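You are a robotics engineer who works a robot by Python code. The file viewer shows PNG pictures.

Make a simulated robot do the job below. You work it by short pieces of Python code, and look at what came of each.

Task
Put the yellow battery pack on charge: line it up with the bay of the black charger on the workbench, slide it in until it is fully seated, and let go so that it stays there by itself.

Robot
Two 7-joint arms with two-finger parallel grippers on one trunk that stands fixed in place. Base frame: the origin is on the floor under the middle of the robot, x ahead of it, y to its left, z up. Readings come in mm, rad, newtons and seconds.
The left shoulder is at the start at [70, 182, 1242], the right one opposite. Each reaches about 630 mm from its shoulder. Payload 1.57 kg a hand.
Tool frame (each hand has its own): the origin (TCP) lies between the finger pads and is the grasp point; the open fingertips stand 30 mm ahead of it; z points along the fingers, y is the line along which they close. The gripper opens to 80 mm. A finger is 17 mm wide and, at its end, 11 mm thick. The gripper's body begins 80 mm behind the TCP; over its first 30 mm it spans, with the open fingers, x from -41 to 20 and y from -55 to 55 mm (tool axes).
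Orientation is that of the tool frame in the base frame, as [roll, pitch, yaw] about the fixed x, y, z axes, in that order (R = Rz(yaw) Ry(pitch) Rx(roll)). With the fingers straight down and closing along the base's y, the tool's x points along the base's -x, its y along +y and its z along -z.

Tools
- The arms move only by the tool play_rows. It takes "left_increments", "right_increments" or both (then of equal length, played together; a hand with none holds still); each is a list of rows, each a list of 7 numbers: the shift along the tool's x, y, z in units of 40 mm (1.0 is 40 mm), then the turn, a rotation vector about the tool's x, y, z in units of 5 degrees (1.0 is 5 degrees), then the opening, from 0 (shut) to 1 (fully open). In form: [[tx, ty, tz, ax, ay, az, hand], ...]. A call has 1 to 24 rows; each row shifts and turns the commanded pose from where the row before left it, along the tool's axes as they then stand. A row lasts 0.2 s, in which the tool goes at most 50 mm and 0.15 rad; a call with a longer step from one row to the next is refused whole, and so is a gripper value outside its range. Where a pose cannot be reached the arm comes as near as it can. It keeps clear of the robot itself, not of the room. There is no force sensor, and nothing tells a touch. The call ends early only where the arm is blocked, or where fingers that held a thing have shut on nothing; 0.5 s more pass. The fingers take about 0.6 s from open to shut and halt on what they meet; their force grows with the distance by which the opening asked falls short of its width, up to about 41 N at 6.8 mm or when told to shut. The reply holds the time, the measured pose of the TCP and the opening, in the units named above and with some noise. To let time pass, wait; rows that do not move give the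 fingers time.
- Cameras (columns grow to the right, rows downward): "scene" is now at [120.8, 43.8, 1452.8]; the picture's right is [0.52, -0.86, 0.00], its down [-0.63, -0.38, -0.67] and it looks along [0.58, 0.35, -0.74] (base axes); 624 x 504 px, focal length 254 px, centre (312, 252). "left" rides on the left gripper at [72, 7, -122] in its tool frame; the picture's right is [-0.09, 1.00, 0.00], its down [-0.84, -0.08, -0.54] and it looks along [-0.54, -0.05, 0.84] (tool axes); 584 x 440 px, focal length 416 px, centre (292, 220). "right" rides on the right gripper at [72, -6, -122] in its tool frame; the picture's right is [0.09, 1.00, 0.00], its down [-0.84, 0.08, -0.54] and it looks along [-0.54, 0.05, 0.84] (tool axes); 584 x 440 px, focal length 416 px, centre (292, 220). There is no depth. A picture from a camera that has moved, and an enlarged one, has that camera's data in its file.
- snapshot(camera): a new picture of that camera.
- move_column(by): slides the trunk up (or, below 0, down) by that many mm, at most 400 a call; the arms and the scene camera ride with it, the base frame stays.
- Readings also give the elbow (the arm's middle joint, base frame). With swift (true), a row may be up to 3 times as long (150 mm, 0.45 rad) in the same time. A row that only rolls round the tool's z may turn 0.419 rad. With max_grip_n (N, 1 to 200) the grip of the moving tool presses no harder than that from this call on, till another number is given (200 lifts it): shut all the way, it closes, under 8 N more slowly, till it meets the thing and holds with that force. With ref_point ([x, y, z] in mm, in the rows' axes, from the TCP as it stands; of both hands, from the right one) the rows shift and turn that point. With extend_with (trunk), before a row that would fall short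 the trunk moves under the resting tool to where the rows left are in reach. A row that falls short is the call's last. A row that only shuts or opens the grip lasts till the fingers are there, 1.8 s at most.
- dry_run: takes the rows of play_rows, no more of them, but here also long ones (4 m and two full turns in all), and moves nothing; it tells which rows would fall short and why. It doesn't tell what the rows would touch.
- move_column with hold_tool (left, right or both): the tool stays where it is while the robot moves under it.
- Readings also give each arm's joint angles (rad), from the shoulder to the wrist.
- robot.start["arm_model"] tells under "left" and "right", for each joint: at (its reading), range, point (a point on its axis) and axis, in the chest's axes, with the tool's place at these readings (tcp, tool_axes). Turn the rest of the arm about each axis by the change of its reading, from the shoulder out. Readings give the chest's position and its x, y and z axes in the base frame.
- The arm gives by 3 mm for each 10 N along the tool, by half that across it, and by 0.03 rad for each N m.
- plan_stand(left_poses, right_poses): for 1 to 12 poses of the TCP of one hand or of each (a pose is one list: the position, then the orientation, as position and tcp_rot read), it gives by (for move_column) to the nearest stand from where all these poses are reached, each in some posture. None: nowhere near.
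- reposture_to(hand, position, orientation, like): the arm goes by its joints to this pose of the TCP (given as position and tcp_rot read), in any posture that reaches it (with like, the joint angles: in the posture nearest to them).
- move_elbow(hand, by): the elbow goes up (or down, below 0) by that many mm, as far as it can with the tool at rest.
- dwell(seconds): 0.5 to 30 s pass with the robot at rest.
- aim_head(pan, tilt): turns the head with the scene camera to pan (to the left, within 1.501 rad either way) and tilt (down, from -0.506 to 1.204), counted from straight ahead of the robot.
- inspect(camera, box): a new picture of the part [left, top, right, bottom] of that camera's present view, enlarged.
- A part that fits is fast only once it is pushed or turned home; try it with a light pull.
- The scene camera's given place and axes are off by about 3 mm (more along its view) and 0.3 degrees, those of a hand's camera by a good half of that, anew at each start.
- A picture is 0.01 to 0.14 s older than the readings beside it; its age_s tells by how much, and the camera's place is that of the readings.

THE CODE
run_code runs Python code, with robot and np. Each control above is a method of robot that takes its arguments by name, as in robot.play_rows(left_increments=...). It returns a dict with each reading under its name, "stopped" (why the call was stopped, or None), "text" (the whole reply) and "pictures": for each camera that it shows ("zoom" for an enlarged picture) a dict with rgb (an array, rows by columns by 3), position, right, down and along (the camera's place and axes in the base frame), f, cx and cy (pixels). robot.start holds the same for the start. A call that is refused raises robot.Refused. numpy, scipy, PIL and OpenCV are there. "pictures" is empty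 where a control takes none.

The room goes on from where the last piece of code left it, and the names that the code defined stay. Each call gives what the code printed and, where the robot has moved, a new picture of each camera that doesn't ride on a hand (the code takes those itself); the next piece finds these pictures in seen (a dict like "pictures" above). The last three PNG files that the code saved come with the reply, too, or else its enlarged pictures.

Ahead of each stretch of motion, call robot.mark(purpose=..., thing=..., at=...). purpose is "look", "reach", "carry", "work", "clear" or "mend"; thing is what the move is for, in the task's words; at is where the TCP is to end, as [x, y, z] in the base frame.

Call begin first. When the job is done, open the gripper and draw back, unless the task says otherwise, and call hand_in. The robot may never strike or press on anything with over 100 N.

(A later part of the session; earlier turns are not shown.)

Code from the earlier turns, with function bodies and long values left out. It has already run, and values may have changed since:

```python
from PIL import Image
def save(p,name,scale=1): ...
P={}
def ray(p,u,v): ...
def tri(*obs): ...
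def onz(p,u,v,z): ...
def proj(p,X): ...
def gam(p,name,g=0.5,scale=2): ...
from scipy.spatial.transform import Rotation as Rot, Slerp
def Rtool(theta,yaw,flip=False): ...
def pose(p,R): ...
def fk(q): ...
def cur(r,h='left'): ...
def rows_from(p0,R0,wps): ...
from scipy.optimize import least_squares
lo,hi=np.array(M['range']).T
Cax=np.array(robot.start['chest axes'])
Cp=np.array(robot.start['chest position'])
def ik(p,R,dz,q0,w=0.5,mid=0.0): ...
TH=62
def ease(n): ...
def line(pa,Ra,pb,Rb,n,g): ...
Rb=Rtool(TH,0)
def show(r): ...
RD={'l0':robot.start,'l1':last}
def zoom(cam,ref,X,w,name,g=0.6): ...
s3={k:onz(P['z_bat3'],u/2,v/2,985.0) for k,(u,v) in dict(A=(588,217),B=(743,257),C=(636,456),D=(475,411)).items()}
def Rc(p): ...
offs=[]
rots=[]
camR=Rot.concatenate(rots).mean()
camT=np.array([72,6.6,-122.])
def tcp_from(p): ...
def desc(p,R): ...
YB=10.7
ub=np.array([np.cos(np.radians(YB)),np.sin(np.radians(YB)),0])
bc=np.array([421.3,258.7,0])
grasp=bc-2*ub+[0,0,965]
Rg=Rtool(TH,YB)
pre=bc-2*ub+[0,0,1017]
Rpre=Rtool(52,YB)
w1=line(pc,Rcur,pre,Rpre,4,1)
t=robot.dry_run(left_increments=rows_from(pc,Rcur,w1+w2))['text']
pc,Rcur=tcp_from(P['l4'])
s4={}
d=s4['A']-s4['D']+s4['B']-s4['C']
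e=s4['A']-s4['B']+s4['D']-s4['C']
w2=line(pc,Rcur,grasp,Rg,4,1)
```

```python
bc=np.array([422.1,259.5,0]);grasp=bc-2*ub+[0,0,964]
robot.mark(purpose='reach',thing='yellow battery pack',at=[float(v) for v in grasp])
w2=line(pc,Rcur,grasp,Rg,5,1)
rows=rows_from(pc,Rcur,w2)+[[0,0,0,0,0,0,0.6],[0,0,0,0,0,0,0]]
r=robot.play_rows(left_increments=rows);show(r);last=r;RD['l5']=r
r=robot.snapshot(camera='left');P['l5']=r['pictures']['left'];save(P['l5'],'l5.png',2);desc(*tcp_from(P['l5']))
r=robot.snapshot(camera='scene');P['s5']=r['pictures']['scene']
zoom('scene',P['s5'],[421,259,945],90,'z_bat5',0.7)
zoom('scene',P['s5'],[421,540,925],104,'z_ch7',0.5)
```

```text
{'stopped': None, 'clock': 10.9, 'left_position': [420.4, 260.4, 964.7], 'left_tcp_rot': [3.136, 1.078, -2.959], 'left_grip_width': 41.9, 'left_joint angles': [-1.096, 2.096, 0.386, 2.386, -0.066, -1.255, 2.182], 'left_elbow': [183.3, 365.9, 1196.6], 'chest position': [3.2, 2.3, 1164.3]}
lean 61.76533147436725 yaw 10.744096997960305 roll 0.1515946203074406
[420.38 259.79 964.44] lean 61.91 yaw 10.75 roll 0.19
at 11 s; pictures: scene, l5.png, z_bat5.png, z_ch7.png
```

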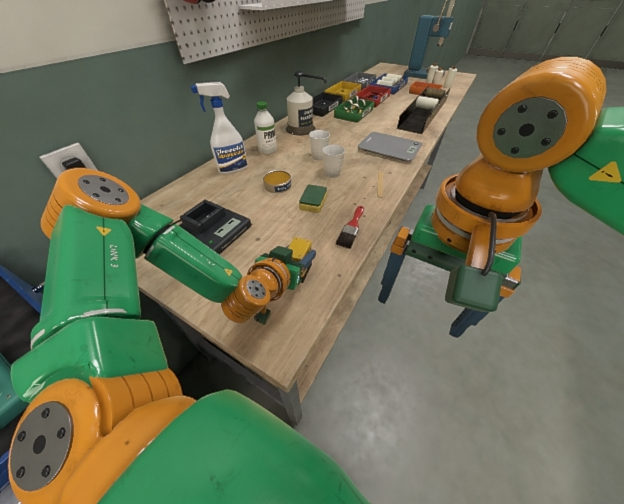

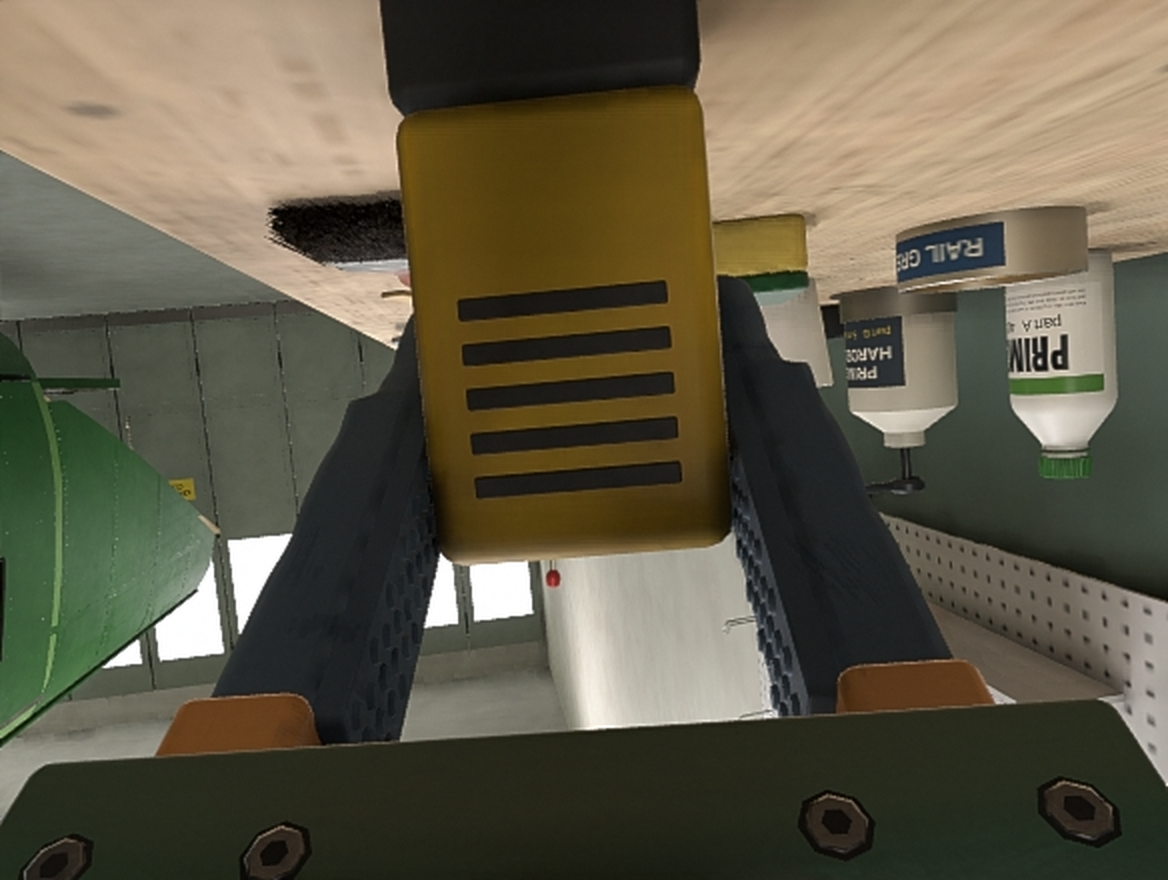

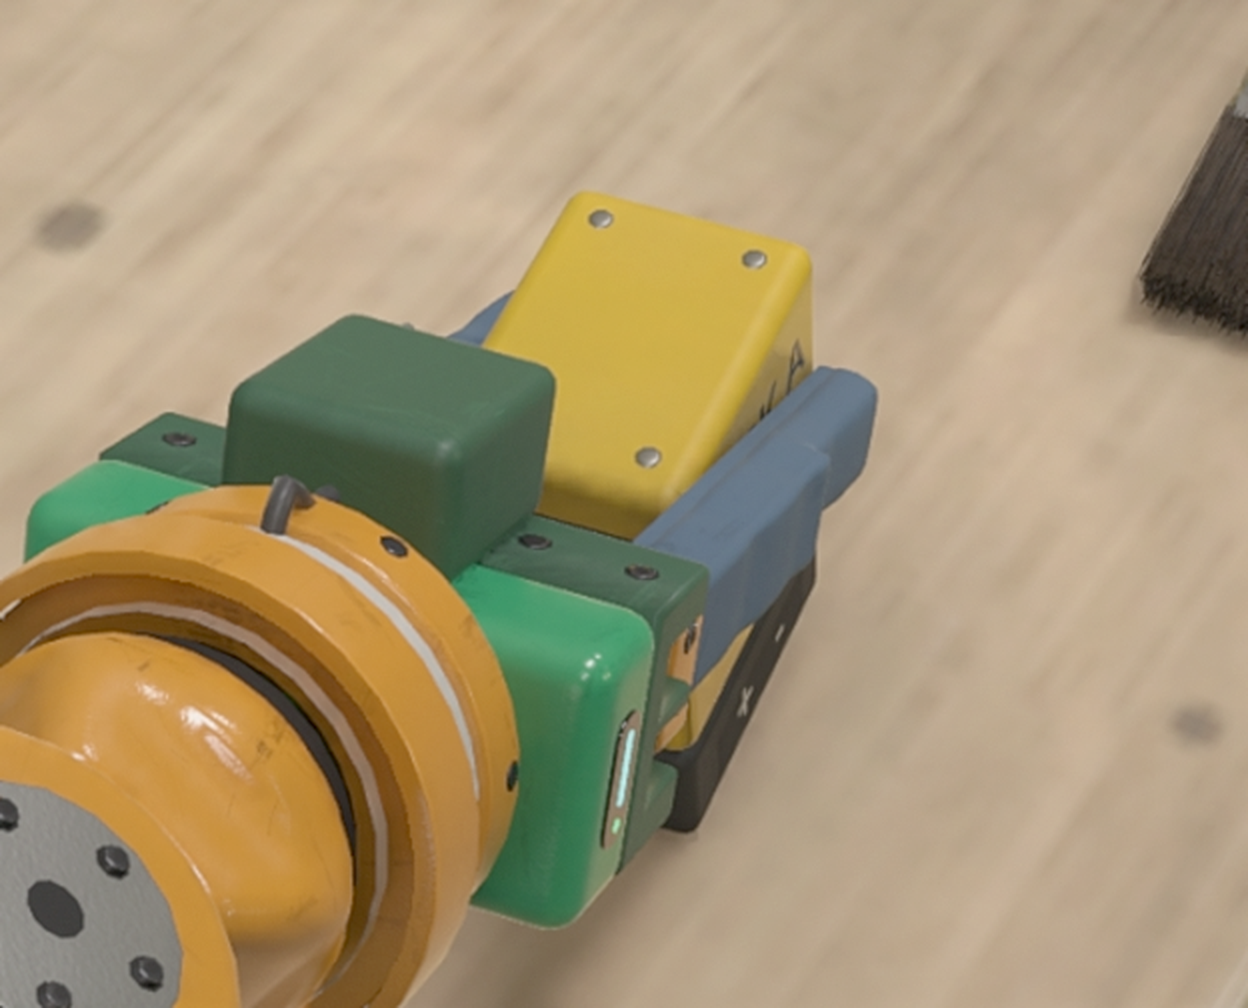

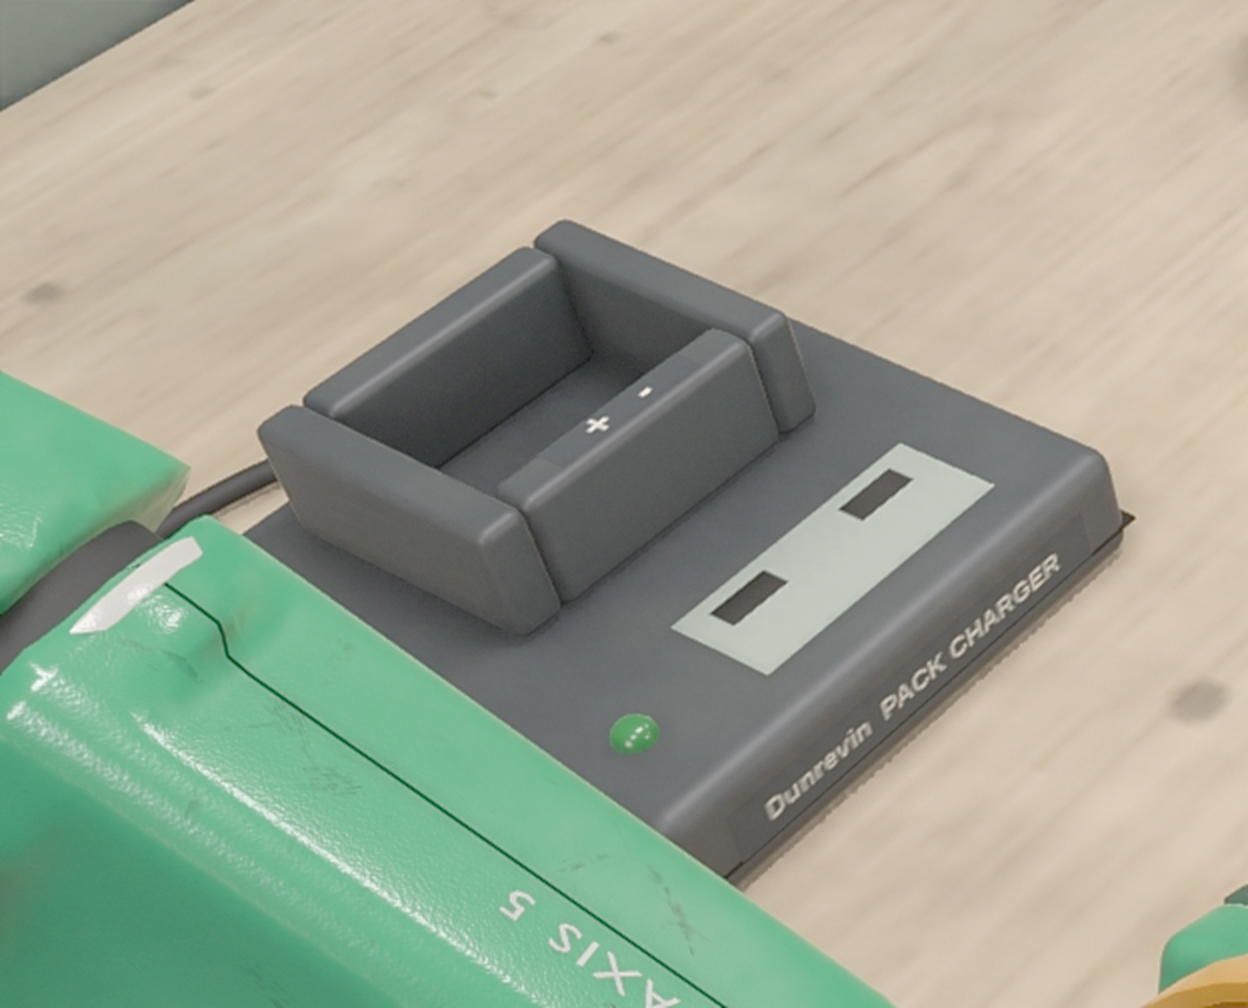

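```python
zoom('scene',P['s5'],[421,558,943],56,'z_ch8',0.5)
gam(P['zl_ch'],'zl_ch.png',0.45)
```

```text
at 11 s; pictures: z_ch8.png, zl_ch.png
```

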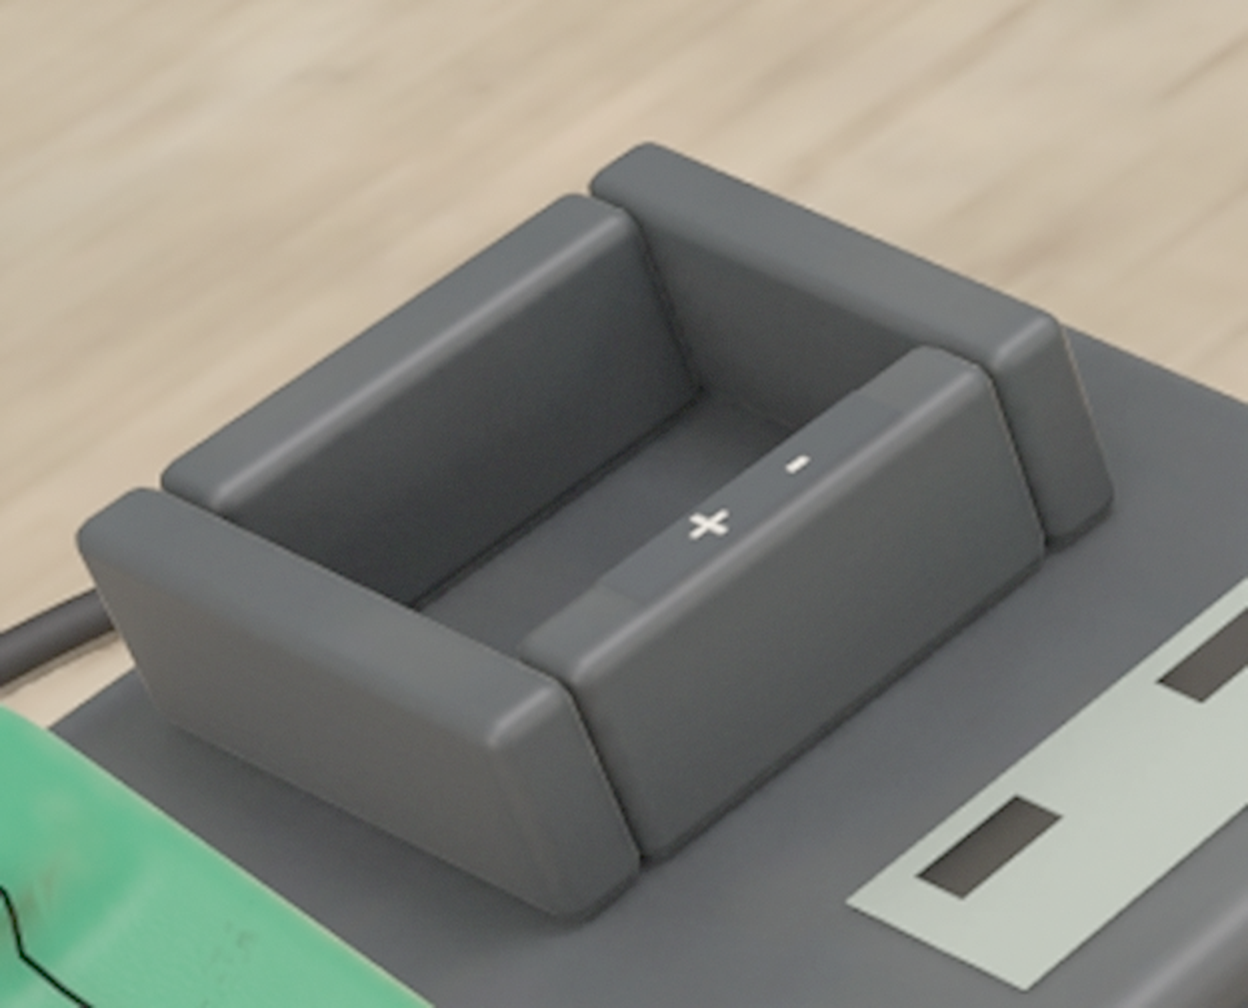

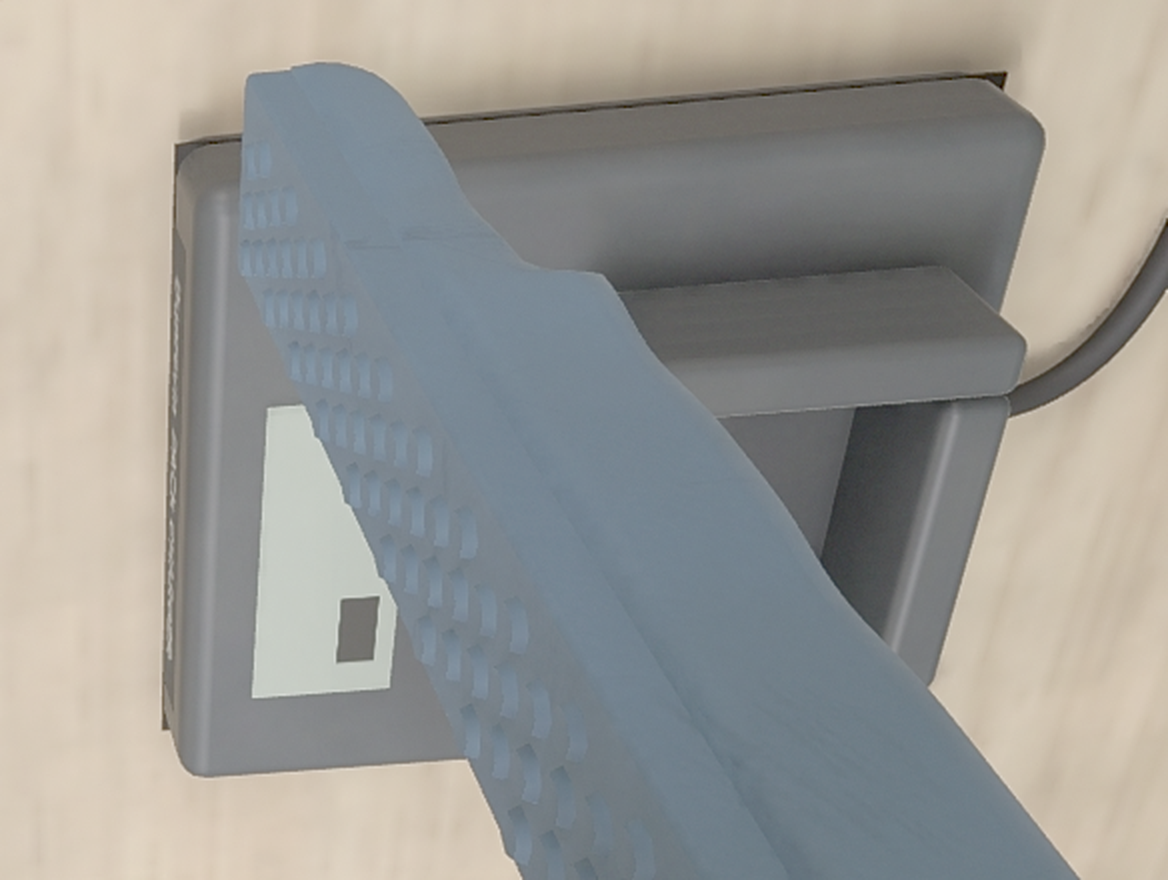

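```python
import cv2
from PIL import ImageDraw
def camkind(k): return 'L' if k.startswith(('l','zl')) else 'S'
def adj(k,b):
    p=dict(P[k]);bb=b[camkind(k)];R=Rc(p)
    p['position']=np.array(p['position'])+R.apply(bb[:3]);Mx=(R*Rot.from_rotvec(np.radians(bb[3:]))).as_matrix()
    p['right'],p['down'],p['along']=Mx.T;return p
OBS={ # 2x pixel coordinates
 'A0':[('z_bat',574.5,278),('zl_bat',671,750)],'B0':[('z_bat',706,315),('zl_bat',493,787)],'C0':[('z_bat',608,490),('zl_bat',369,555)],'D0':[('z_bat',472,449),('zl_bat',556,515)],
 'A1':[('z_bat3',588,217),('l4',651,262),('l3',485,85)],'B1':[('z_bat3',743,257),('l4',523,273),('l3',366,98)],'C1':[('z_bat3',636,456),('l4',484,190)],'D1':[('z_bat3',475,411),('l4',657,174)],
 'v1':[('z_bat3',453,493),('l4',661,79),('l5',682,482)],'v2':[('z_bat3',624,542),('l4',463,99),('l5',476,498)],
 'lcd1':[('z_ch',735,648),('z_ch7',767,674),('z_ch8',1026,991),('zl_ch',268,407)],'lcd2':[('z_ch',925,472),('z_ch7',995,486),('zl_ch',252,698)],'lcd3':[('z_ch',843,433),('z_ch7',901,444),('zl_ch',389,688)],
 'lcd4':[('z_ch',652,604),('z_ch7',671,628),('z_ch8',845,902)],
 'm1':[('z_ch',676,857),('zl_ch',175,144)],'m2':[('z_ch',1043,492),('z_ch7',1136,518),('zl_ch',162,730)],'m3':[('z_ch',239,612),('zl_ch',1007,71)],
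 'plus':[('z_ch',588,430),('z_ch2',608,524),('z_ch7',597,424),('z_ch8',708,523)],
 'knot':[('z_ch',1100,657),('z_ch7',1197,701),('l0',671,485)]}
SIL=[('z_ch8',2,[(700,162),(850,228),(1000,294),(620,158),(590,186),(1085,405),(1105,468)]),
('z_ch8',3,[(250,412),(400,312),(540,218),(162,482)]),
('z_ch8',0,[(78,535),(105,510),(100,595),(125,645),(300,553),(400,602),(480,638),(600,765),(630,838)]),
('z_ch8',1,[(560,615),(800,425),(880,368),(1015,450),(1035,510)]),
('zl_ch',0,[(750,414),(850,406),(700,286),(900,269),(985,304),(1022,370)]),('zl_ch',3,[(1000,440),(940,665)])]
def boxes(m):
    cx,cy,yaw,Lx,Ly,t,zt,zd,rr=m
    B=[((-Lx/2-t,-Ly/2-t),(-Lx/2,Ly/2+t)),((-Lx/2,-Ly/2-t),(Lx/2,-Ly/2)),((Lx/2,-Ly/2-t),(Lx/2+t,Ly/2+t)),((-Lx/2,Ly/2),(Lx/2,Ly/2+t))]
    Rz=Rot.from_euler('z',yaw,degrees=True)
    return [Rz.apply([[x,y,z] for x in (a[0]+rr,b[0]-rr) for y in (a[1]+rr,b[1]-rr) for z in (zd+rr,zt-rr)])+[cx,cy,0] for a,b in B]
ED=[(i,j) for i in range(8) for j in range(i+1,8) if bin(i^j).count('1')==1]
def sil_d(o,d,V):
    e1=np.cross(d,[0,0,1.]);e1/=np.linalg.norm(e1);e2=np.cross(d,e1)
    Q=np.c_[(V-o)@e1,(V-o)@e2]
    from scipy.spatial import ConvexHull
    H=ConvexHull(Q);s=H.equations[:,2].max()
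    if s<0: return s
    a=Q[H.vertices];b=np.roll(a,-1,0);tt=np.clip(-(a*(b-a)).sum(1)/((b-a)**2).sum(1),0,1)
    return np.linalg.norm(a+(b-a)*tt[:,None],axis=1).min()
def fit():
    names=list(OBS)
    X0=np.array([tri(*[(P[k],u/2,v/2) for k,u,v in OBS[n]])[0] for n in names])
    def un(x): return {'S':x[:6],'L':x[6:12]},x[12:21],dict(zip(names,x[21:].reshape(-1,3)))
    ks={k for n in OBS for k,_,_ in OBS[n]}|{s[0] for s in SIL}
    def f(x):
        b,m,X=un(x);C={k:adj(k,b) for k in ks};res=[x[:3]/[2,2,3],x[3:6]/0.2,x[6:9]/1.2,x[9:12]/0.12]
        for n in names:
            for k,u,v in OBS[n]:
                res.append((proj(C[k],X[n])-[u/2,v/2])*np.linalg.norm(X[n]-C[k]['position'])/C[k]['f']/(0.8 if n in('knot','m1','m2','m3') else 0.3))
        for g in (['A0','B0','C0','D0','A1','B1','C1','D1'],['lcd1','lcd2','lcd3','lcd4'],['m1','m2','m3']):
            z=np.array([X[n][2] for n in g]);res.append((z-z.mean())/0.15)
        res.append([(X['plus'][2]-m[6]-0.2)/0.2,(X['lcd1'][2]-m[7]-0.3)/0.3])
        nrm=np.array([-np.sin(np.radians(m[2])),np.cos(np.radians(m[2])),0]);tx=np.array([nrm[1],-nrm[0],0])
        res.append([(X['lcd2']-X['lcd1'])@nrm/0.1,(X['lcd3']-X['lcd4'])@nrm/0.1,(X['m2']-X['m1'])@nrm/0.1,(X['m3']-X['m1'])@tx/0.1])
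        Bx=boxes(m)
        for k,i,uv in SIL: res.append([(sil_d(*ray(C[k],u/2,v/2),Bx[i])-m[8])/0.35 for u,v in uv])
        return np.concatenate(res)
    s=least_squares(f,np.r_[np.zeros(12),421,560,0.1,65,47,12,955,926,2.5,X0.ravel()],loss='soft_l1',x_scale=1.0)
    sd=np.sqrt(np.diag(np.linalg.inv(s.jac.T@s.jac)))
    print('rms',np.sqrt((s.fun**2).mean()),'sd',sd[12:21]);return un(s.x)
b,m,X=fit();print(b,m);print(X)
print('bat',np.mean([X[k+'1'] for k in 'ABCD'],0))
sph=np.array([[np.cos(a)*np.cos(e),np.sin(a)*np.cos(e),np.sin(e)] for a in np.linspace(0,6.28,16) for e in np.linspace(-1.57,1.57,9)])
def overlay(k,name,extra=(),g=0.5):
    p=adj(k,b);a=(255*(p['rgb']/255.)**g).astype(np.uint8);a=cv2.resize(a,None,fx=2,fy=2,interpolation=cv2.INTER_CUBIC)
    for V,rr,col in [(V,m[8],(255,0,0)) for V in boxes(m)]+[(V,rr,(0,255,255)) for V,rr in extra]:
        q=proj(p,(V[:,None]+rr*sph[None]).reshape(-1,3))*2-0.5
        cv2.polylines(a,[cv2.convexHull((q*16).astype(np.int32))],True,col,1,cv2.LINE_AA,4)
    Image.fromarray(a).save(name)
overlay('z_ch8','o1.png');overlay('zl_ch','o2.png')
def batbox(c,R,L=60,W=42,z0=-84,z1=0,rr=3):
    return R.apply([[x,y,z] for x in(-L/2+rr,L/2-rr) for y in (-W/2+rr,W/2-rr) for z in (z0+rr,z1-rr)])+c,rr
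cb=np.mean([X[k+'1'] for k in 'ABCD'],0)-[0,0,0.5];Rbat=Rot.from_euler('z',10.74,degrees=True)
overlay('z_bat3','o3.png',[batbox(cb,Rbat)],0.7)
```

```text
rms 0.5808742997017882 sd [1.22 1.96 0.18 0.46 0.63 0.35 1.51 1.37 0.6 ]
{'S': array([ 0.55, -0.54, -3.99,  0.05, -0.23,  0.11]), 'L': array([ 0.44,  0.92,  1.51,  0.2 ,  0.3 , -0.01])} [418.79 561.02   0.26  65.14  46.29  11.79 959.71 930.35   2.34]
{'A0': array([468.86, 316.78, 985.01]), 'B0': array([473.58, 291.12, 985.01]), 'C0': array([430.13, 283.28, 985.02]), 'D0': array([425.57, 308.86, 985.04]), 'A1': array([440.6 , 277.84, 984.98]), 'B1': array([445.61, 252.18, 984.99]), 'C1': array([402.01, 243.79, 984.99]), 'D1': array([397.08, 269.3 , 984.99]), 'v1': array([388.92, 268.67, 974.71]), 'v2': array([394.18, 241.29, 974.78]), 'lcd1': array([393.68, 474.2 , 930.69]), 'lcd2': array([464.11, 474.51, 930.65]), 'lcd3': array([464.06, 502.62, 930.65]), 'lcd4': array([393.62, 502.31, 930.69]), 'm1': array([348.86, 459.68, 907.96]), 'm2': array([489.67, 460.33, 908.  ]), 'm3': array([348.18, 611.55, 907.98]), 'plus': array([413.02, 532.39, 959.92]), 'knot': array([455.28, 415.55, 900.62])}
bat [421.33 260.78 984.99]
at 11 s; pictures: o1.png, o2.png, o3.png
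```

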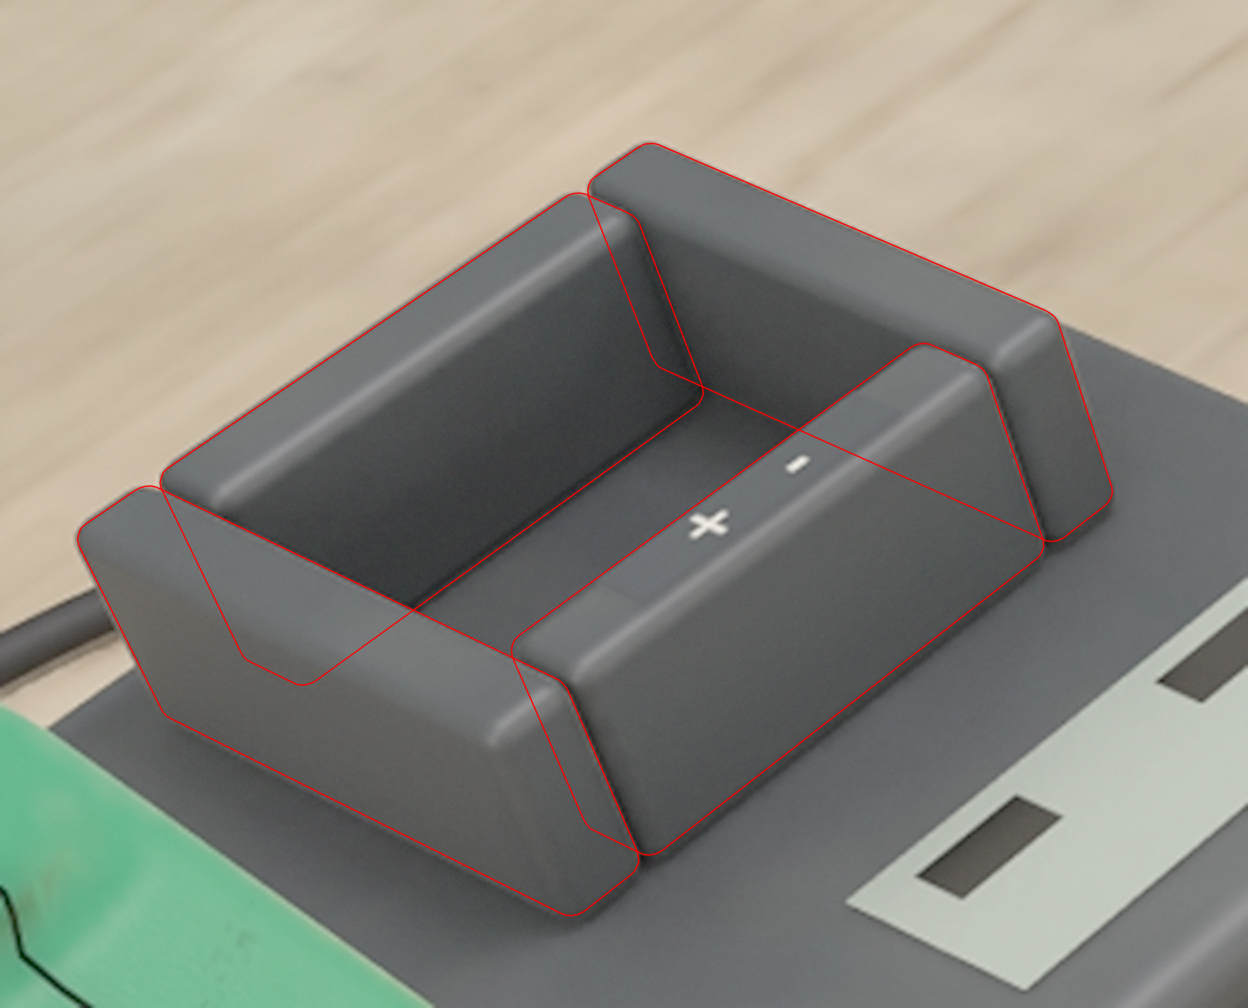

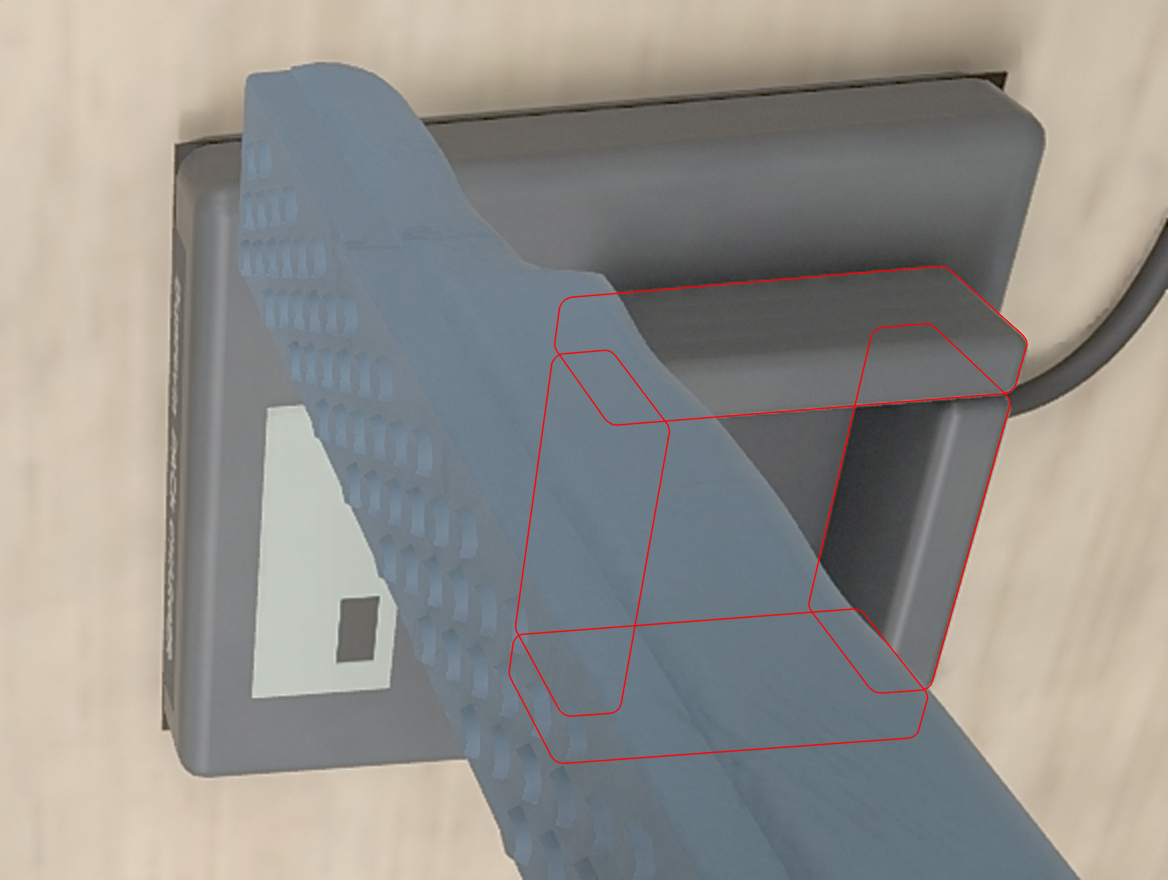

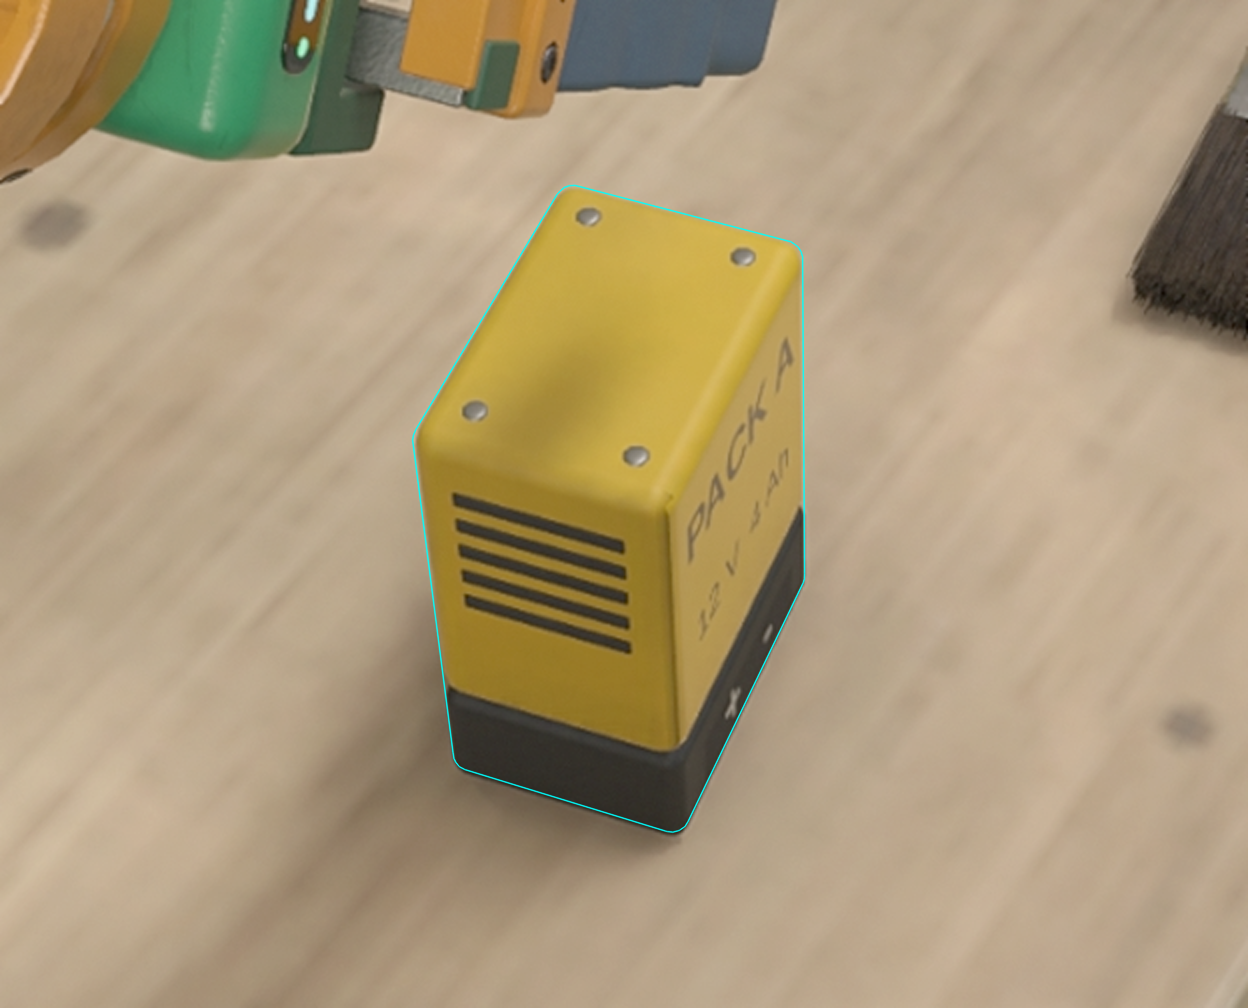

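```python
pc,Rcur=tcp_from(P['l5']);pg,Rgr=pc,Rcur
bat_t=Rcur.inv().apply(cb-pc);bat_R=Rcur.inv()*Rbat;print(bat_t)
Rb=Rot.from_euler('z',0.15,degrees=True)*bat_R.inv();desc(pc,Rb)
tgt=np.array([417.8,560.3,994.4])
def ikq1(p,R,dz,q1,q0):
    pc_=Cax@(np.array(p)-Cp+[0,0,dz]);Rc_=Cax@R.as_matrix()
    def f(x):
        pts,T=fk(np.r_[q1,x]);return np.r_[pts[-1]-pc_,200*Rot.from_matrix(Rc_.T@T).as_rotvec()]
    s=least_squares(f,np.array(q0[1:],float),bounds=(lo[1:],hi[1:]),max_nfev=60);return np.r_[q1,s.x],round(np.linalg.norm(s.fun),2)
for dz in (80,150,190):
    for z in (1035,988):
        print(dz,z,*ikq1([417.8,560.3,z],Rb,dz,-1.1,[-1.1,2,0.4,0.7,1,-1.2,1]),*ikq1([417.8,560.3,z],Rb,dz,-0.9,[-1.1,2,0.4,0.7,1,-1.2,1]),*ikq1([417.8,560.3,z],Rb,dz,0.8,[0.8,1.2,0.3,0.65,1.3,-1.3,-1]))
from scipy.interpolate import BSpline
def curve(ctrl,Ra,Rb_,n,g):
    ctrl=np.array(ctrl,float);k=min(3,len(ctrl)-1);t=np.r_[[0]*k,np.linspace(0,1,len(ctrl)-k+1),[1]*k]
    Q=BSpline(t,ctrl,k)(np.linspace(0,1,400));L=np.r_[0,np.cumsum(np.linalg.norm(np.diff(Q,axis=0),axis=1))];L/=L[-1]
    sl=Slerp([0,1],Rot.concatenate([Ra,Rb_]))
    return [(np.array([np.interp(s,L,Q[:,i]) for i in range(3)]),sl(float(np.clip((s-0.08)/0.92,0,1))),g) for s in ease(n)]
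for zc in (1040,1110,1150):
    hov=np.r_[tgt[:2],zc]
    w=curve([pc,pc+[3,0,45],[428,330,zc-10],[420,470,zc+5],hov],Rcur,Rb,14,0)
    w+=line(hov,Rb,hov-[0,0,54],Rb,10,0)
    print(zc,robot.dry_run(left_increments=rows_from(pc,Rcur,w))['text'])
```

```text
[-18.21   0.86  -8.46]
[420.38 259.79 964.44] lean 61.91 yaw 0.16 roll 0.19
80 1035 [-1.1   1.65  0.8   0.74  2.86 -0.8  -1.32] 2.62 [-0.9   1.64  0.6   0.77  2.86 -0.77 -1.31] 4.12 [ 0.8   0.99  0.78  0.67  0.89 -1.39 -1.15] 0.0
80 988 [-1.1   1.57  0.73  0.94  2.86 -0.6  -1.35] 18.9 [-0.9   1.55  0.54  0.95  2.86 -0.59 -1.36] 18.65 [ 0.8   0.94  0.97  0.52  0.76 -1.31 -1.34] 0.0
150 1035 [-1.1   1.68  1.27  0.65  2.33 -1.01 -1.03] 0.0 [-0.9   1.69  1.    0.65  2.42 -1.   -1.05] 0.0 [ 0.8   1.34 -0.    0.73  1.63 -1.2  -0.89] 2.91
150 988 [-1.1   1.66  0.94  0.69  2.7  -0.87 -1.22] 0.0 [-0.9   1.68  0.66  0.69  2.81 -0.86 -1.26] 0.0 [ 0.8   1.06  0.62  0.69  1.03 -1.37 -1.06] 0.0
190 1035 [-1.1   1.78  1.56  0.49  2.07 -1.18 -0.97] 0.0 [-0.9   1.79  1.18  0.49  2.26 -1.14 -0.99] 0.0 [ 0.8   1.4  -0.    0.85  1.63 -1.21 -0.75] 12.74
190 988 [-1.1   1.67  1.23  0.66  2.37 -0.99 -1.05] 0.0 [-0.9   1.68  0.96  0.66  2.46 -0.97 -1.07] 0.0 [ 0.8   1.33 -0.    0.71  1.63 -1.2  -0.91] 1.53
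1040 every row is in reach
1110 every row is in reach
1150 every row is in reach
at 11 s; pictures: scene
```

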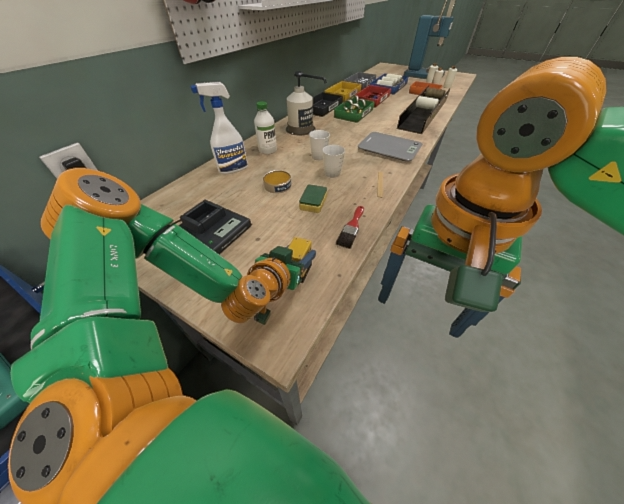

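```python
hov=np.r_[tgt[:2],1036]
w=curve([pc,pc+[3,0,45],[428,330,1035],[421,460,1062],[418,550,1056],hov],Rcur,Rb,17,0)
rows=rows_from(pc,Rcur,w);print(np.array([x[0] for x in w]))
t=robot.dry_run(left_increments=rows_from(pc,Rcur,w+line(hov,Rb,tgt-[0,0,7],Rb,7,0)))['text'];print(t)
def look(n,r):
    global last
    show(r);last=r;RD['l%d'%n]=r
    P['l%d'%n]=robot.snapshot(camera='left')['pictures']['left'];gam(P['l%d'%n],'l%d.png'%n,0.6);desc(*tcp_from(P['l%d'%n]))
    P['s%d'%n]=robot.snapshot(camera='scene')['pictures']['scene']
    zoom('scene',P['s%d'%n],[421,540,960],110,'zw%d'%n,0.55)
    zoom('scene',P['s%d'%n],[419,561,985],70,'zn%d'%n,0.55)
if 'every row' in t:
    robot.mark(purpose='carry',thing='yellow battery pack',at=[float(v) for v in hov])
    look(6,robot.play_rows(left_increments=rows))
```

```text
[[ 420.75  259.97  969.85]
 [ 421.58  261.71  981.29]
 [ 422.79  267.94  996.28]
 [ 424.11  281.52 1011.02]
 [ 425.14  301.74 1022.4 ]
 [ 425.65  326.   1030.8 ]
 [ 425.52  352.44 1037.97]
 [ 424.82  380.13 1044.42]
 [ 423.74  408.38 1049.77]
 [ 422.5   436.51 1053.75]
 [ 421.29  463.77 1056.19]
 [ 420.23  489.42 1056.99]
 [ 419.35  512.66 1055.95]
 [ 418.64  532.57 1052.79]
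 [ 418.14  547.94 1047.33]
 [ 417.87  557.21 1040.44]
 [ 417.8   560.3  1036.  ]]
every row is in reach
{'stopped': None, 'clock': 14.9, 'left_position': [418.5, 563.1, 1037.1], 'left_tcp_rot': [3.138, 1.079, -3.141], 'left_grip_width': 41.9, 'left_joint angles': [0.456, 1.412, -0.229, 0.712, -0.929, 0.939, 2.03], 'left_elbow': [107.9, 396.5, 1140.7], 'chest position': [3.7, 4.3, 1162.7]}
lean 61.82234417536799 yaw 0.21540523663745573 roll 0.09720139759124995
[ 419.16  562.57 1038.08] lean 61.80 yaw 0.16 roll 0.20
at 15 s; pictures: scene, l6.png, zw6.png, zn6.png
```

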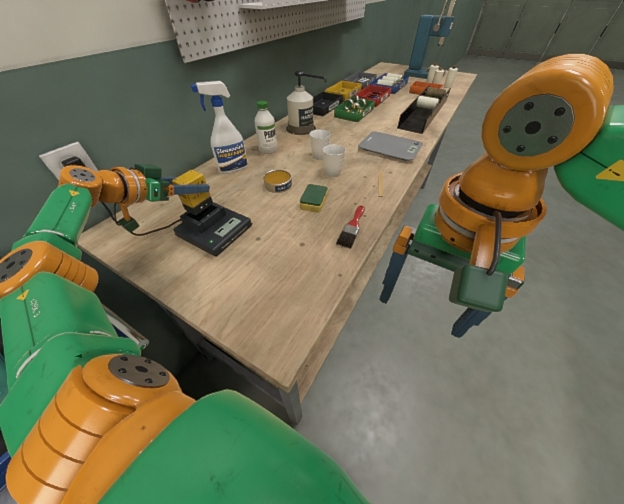

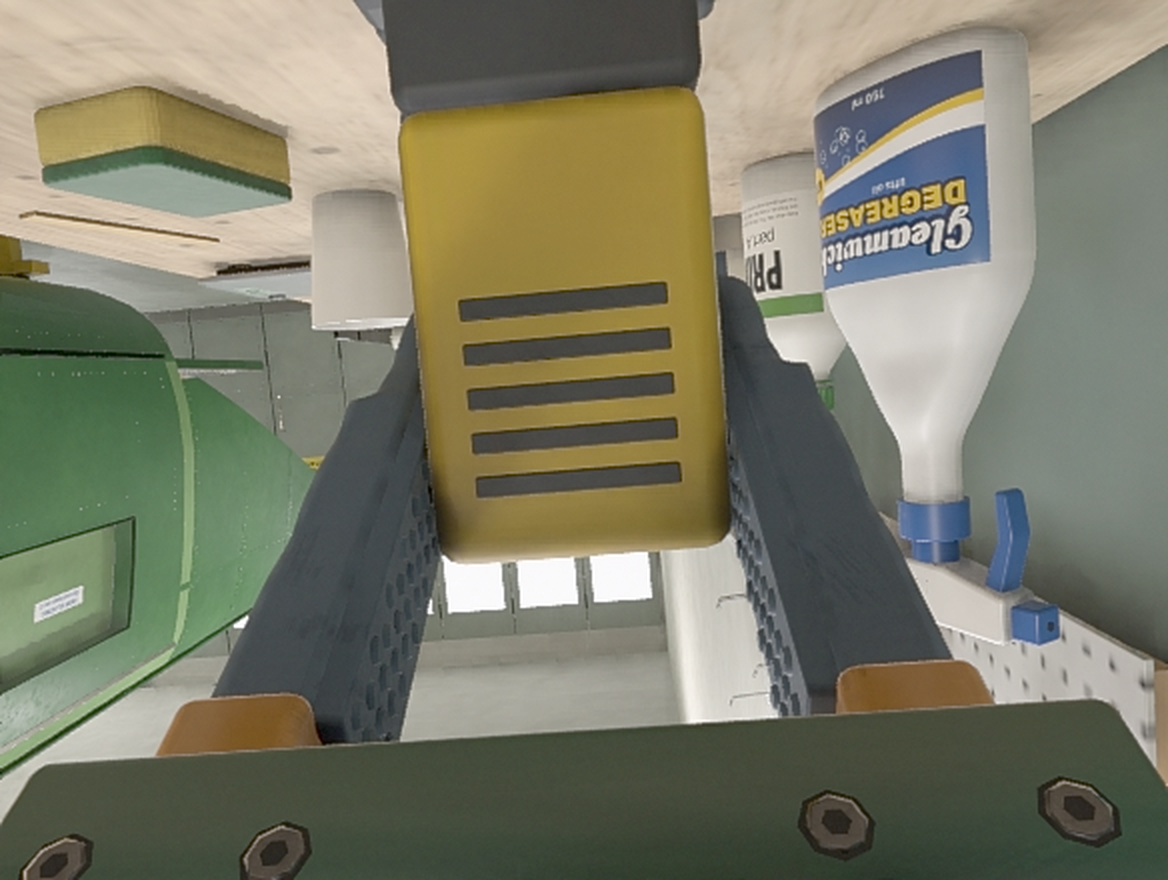

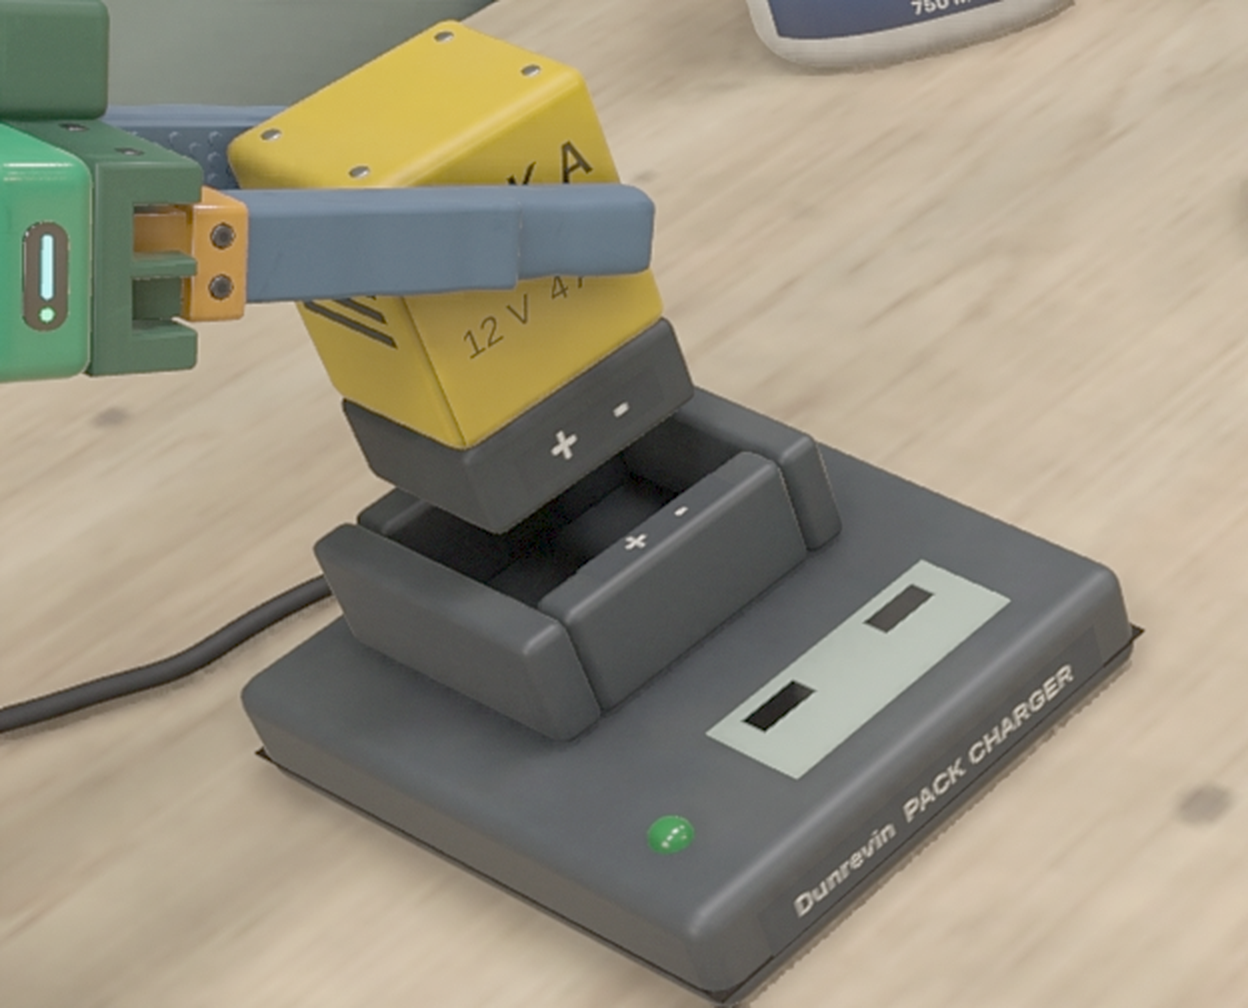

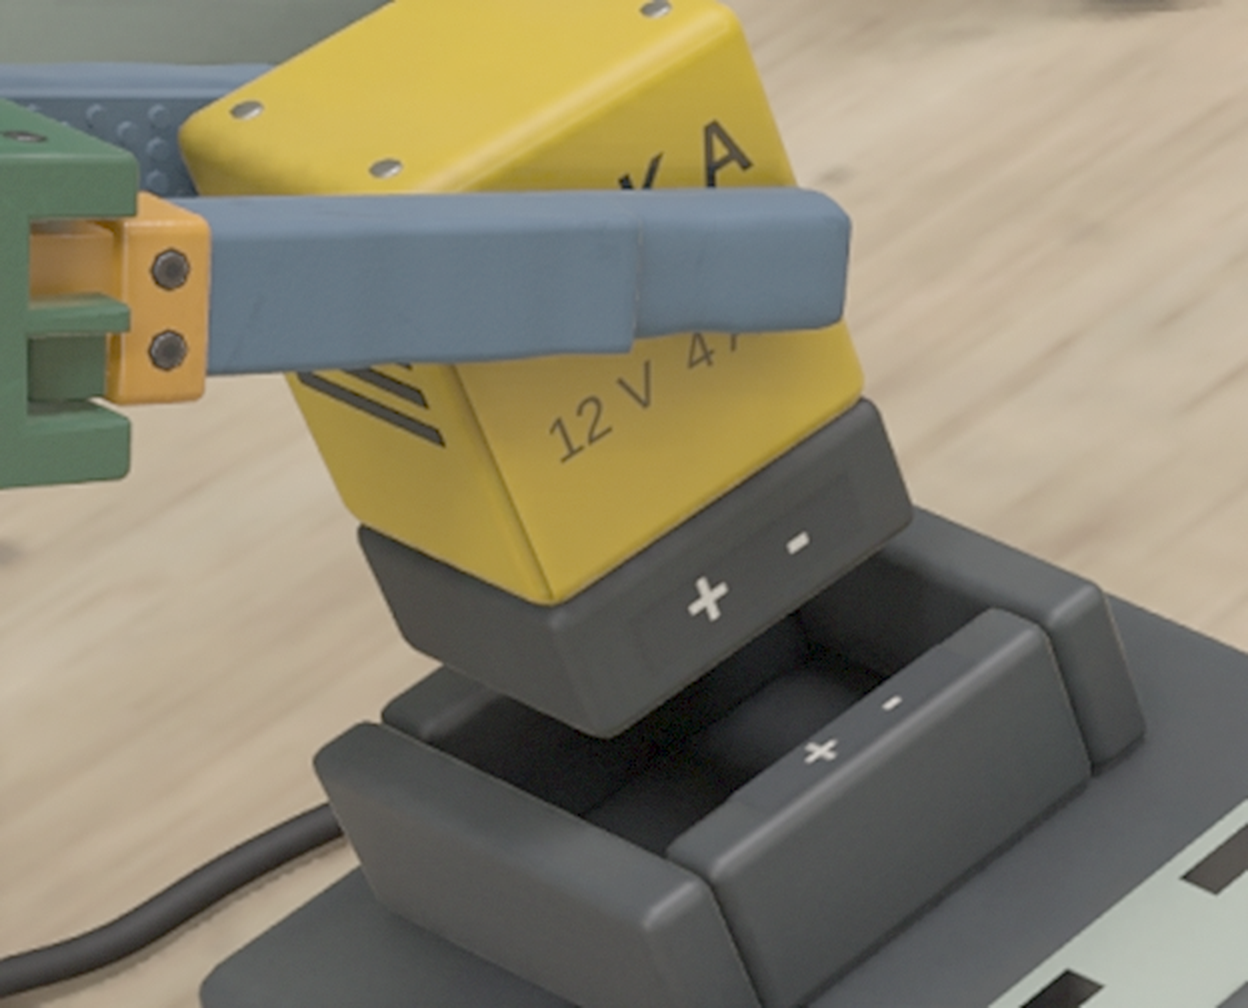

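```python
P['zl6']=robot.inspect(camera='left',box=[160,0,380,166])['pictures']['zoom']
pc,Rcur=tcp_from(P['l6'])
cb6=pc+Rcur.apply(bat_t);Rb6=Rcur*bat_R;print(cb6,Rb6.as_rotvec(degrees=True))
overlay('zl6','o1.png',[batbox(cb6,Rb6)]);overlay('zw6','o2.png',[batbox(cb6,Rb6)]);overlay('zn6','o3.png',[batbox(cb6,Rb6)])
```

```text
[ 420.3   563.36 1058.12] [0.01 0.11 0.15]
at 15 s; pictures: o1.png, o2.png, o3.png
```

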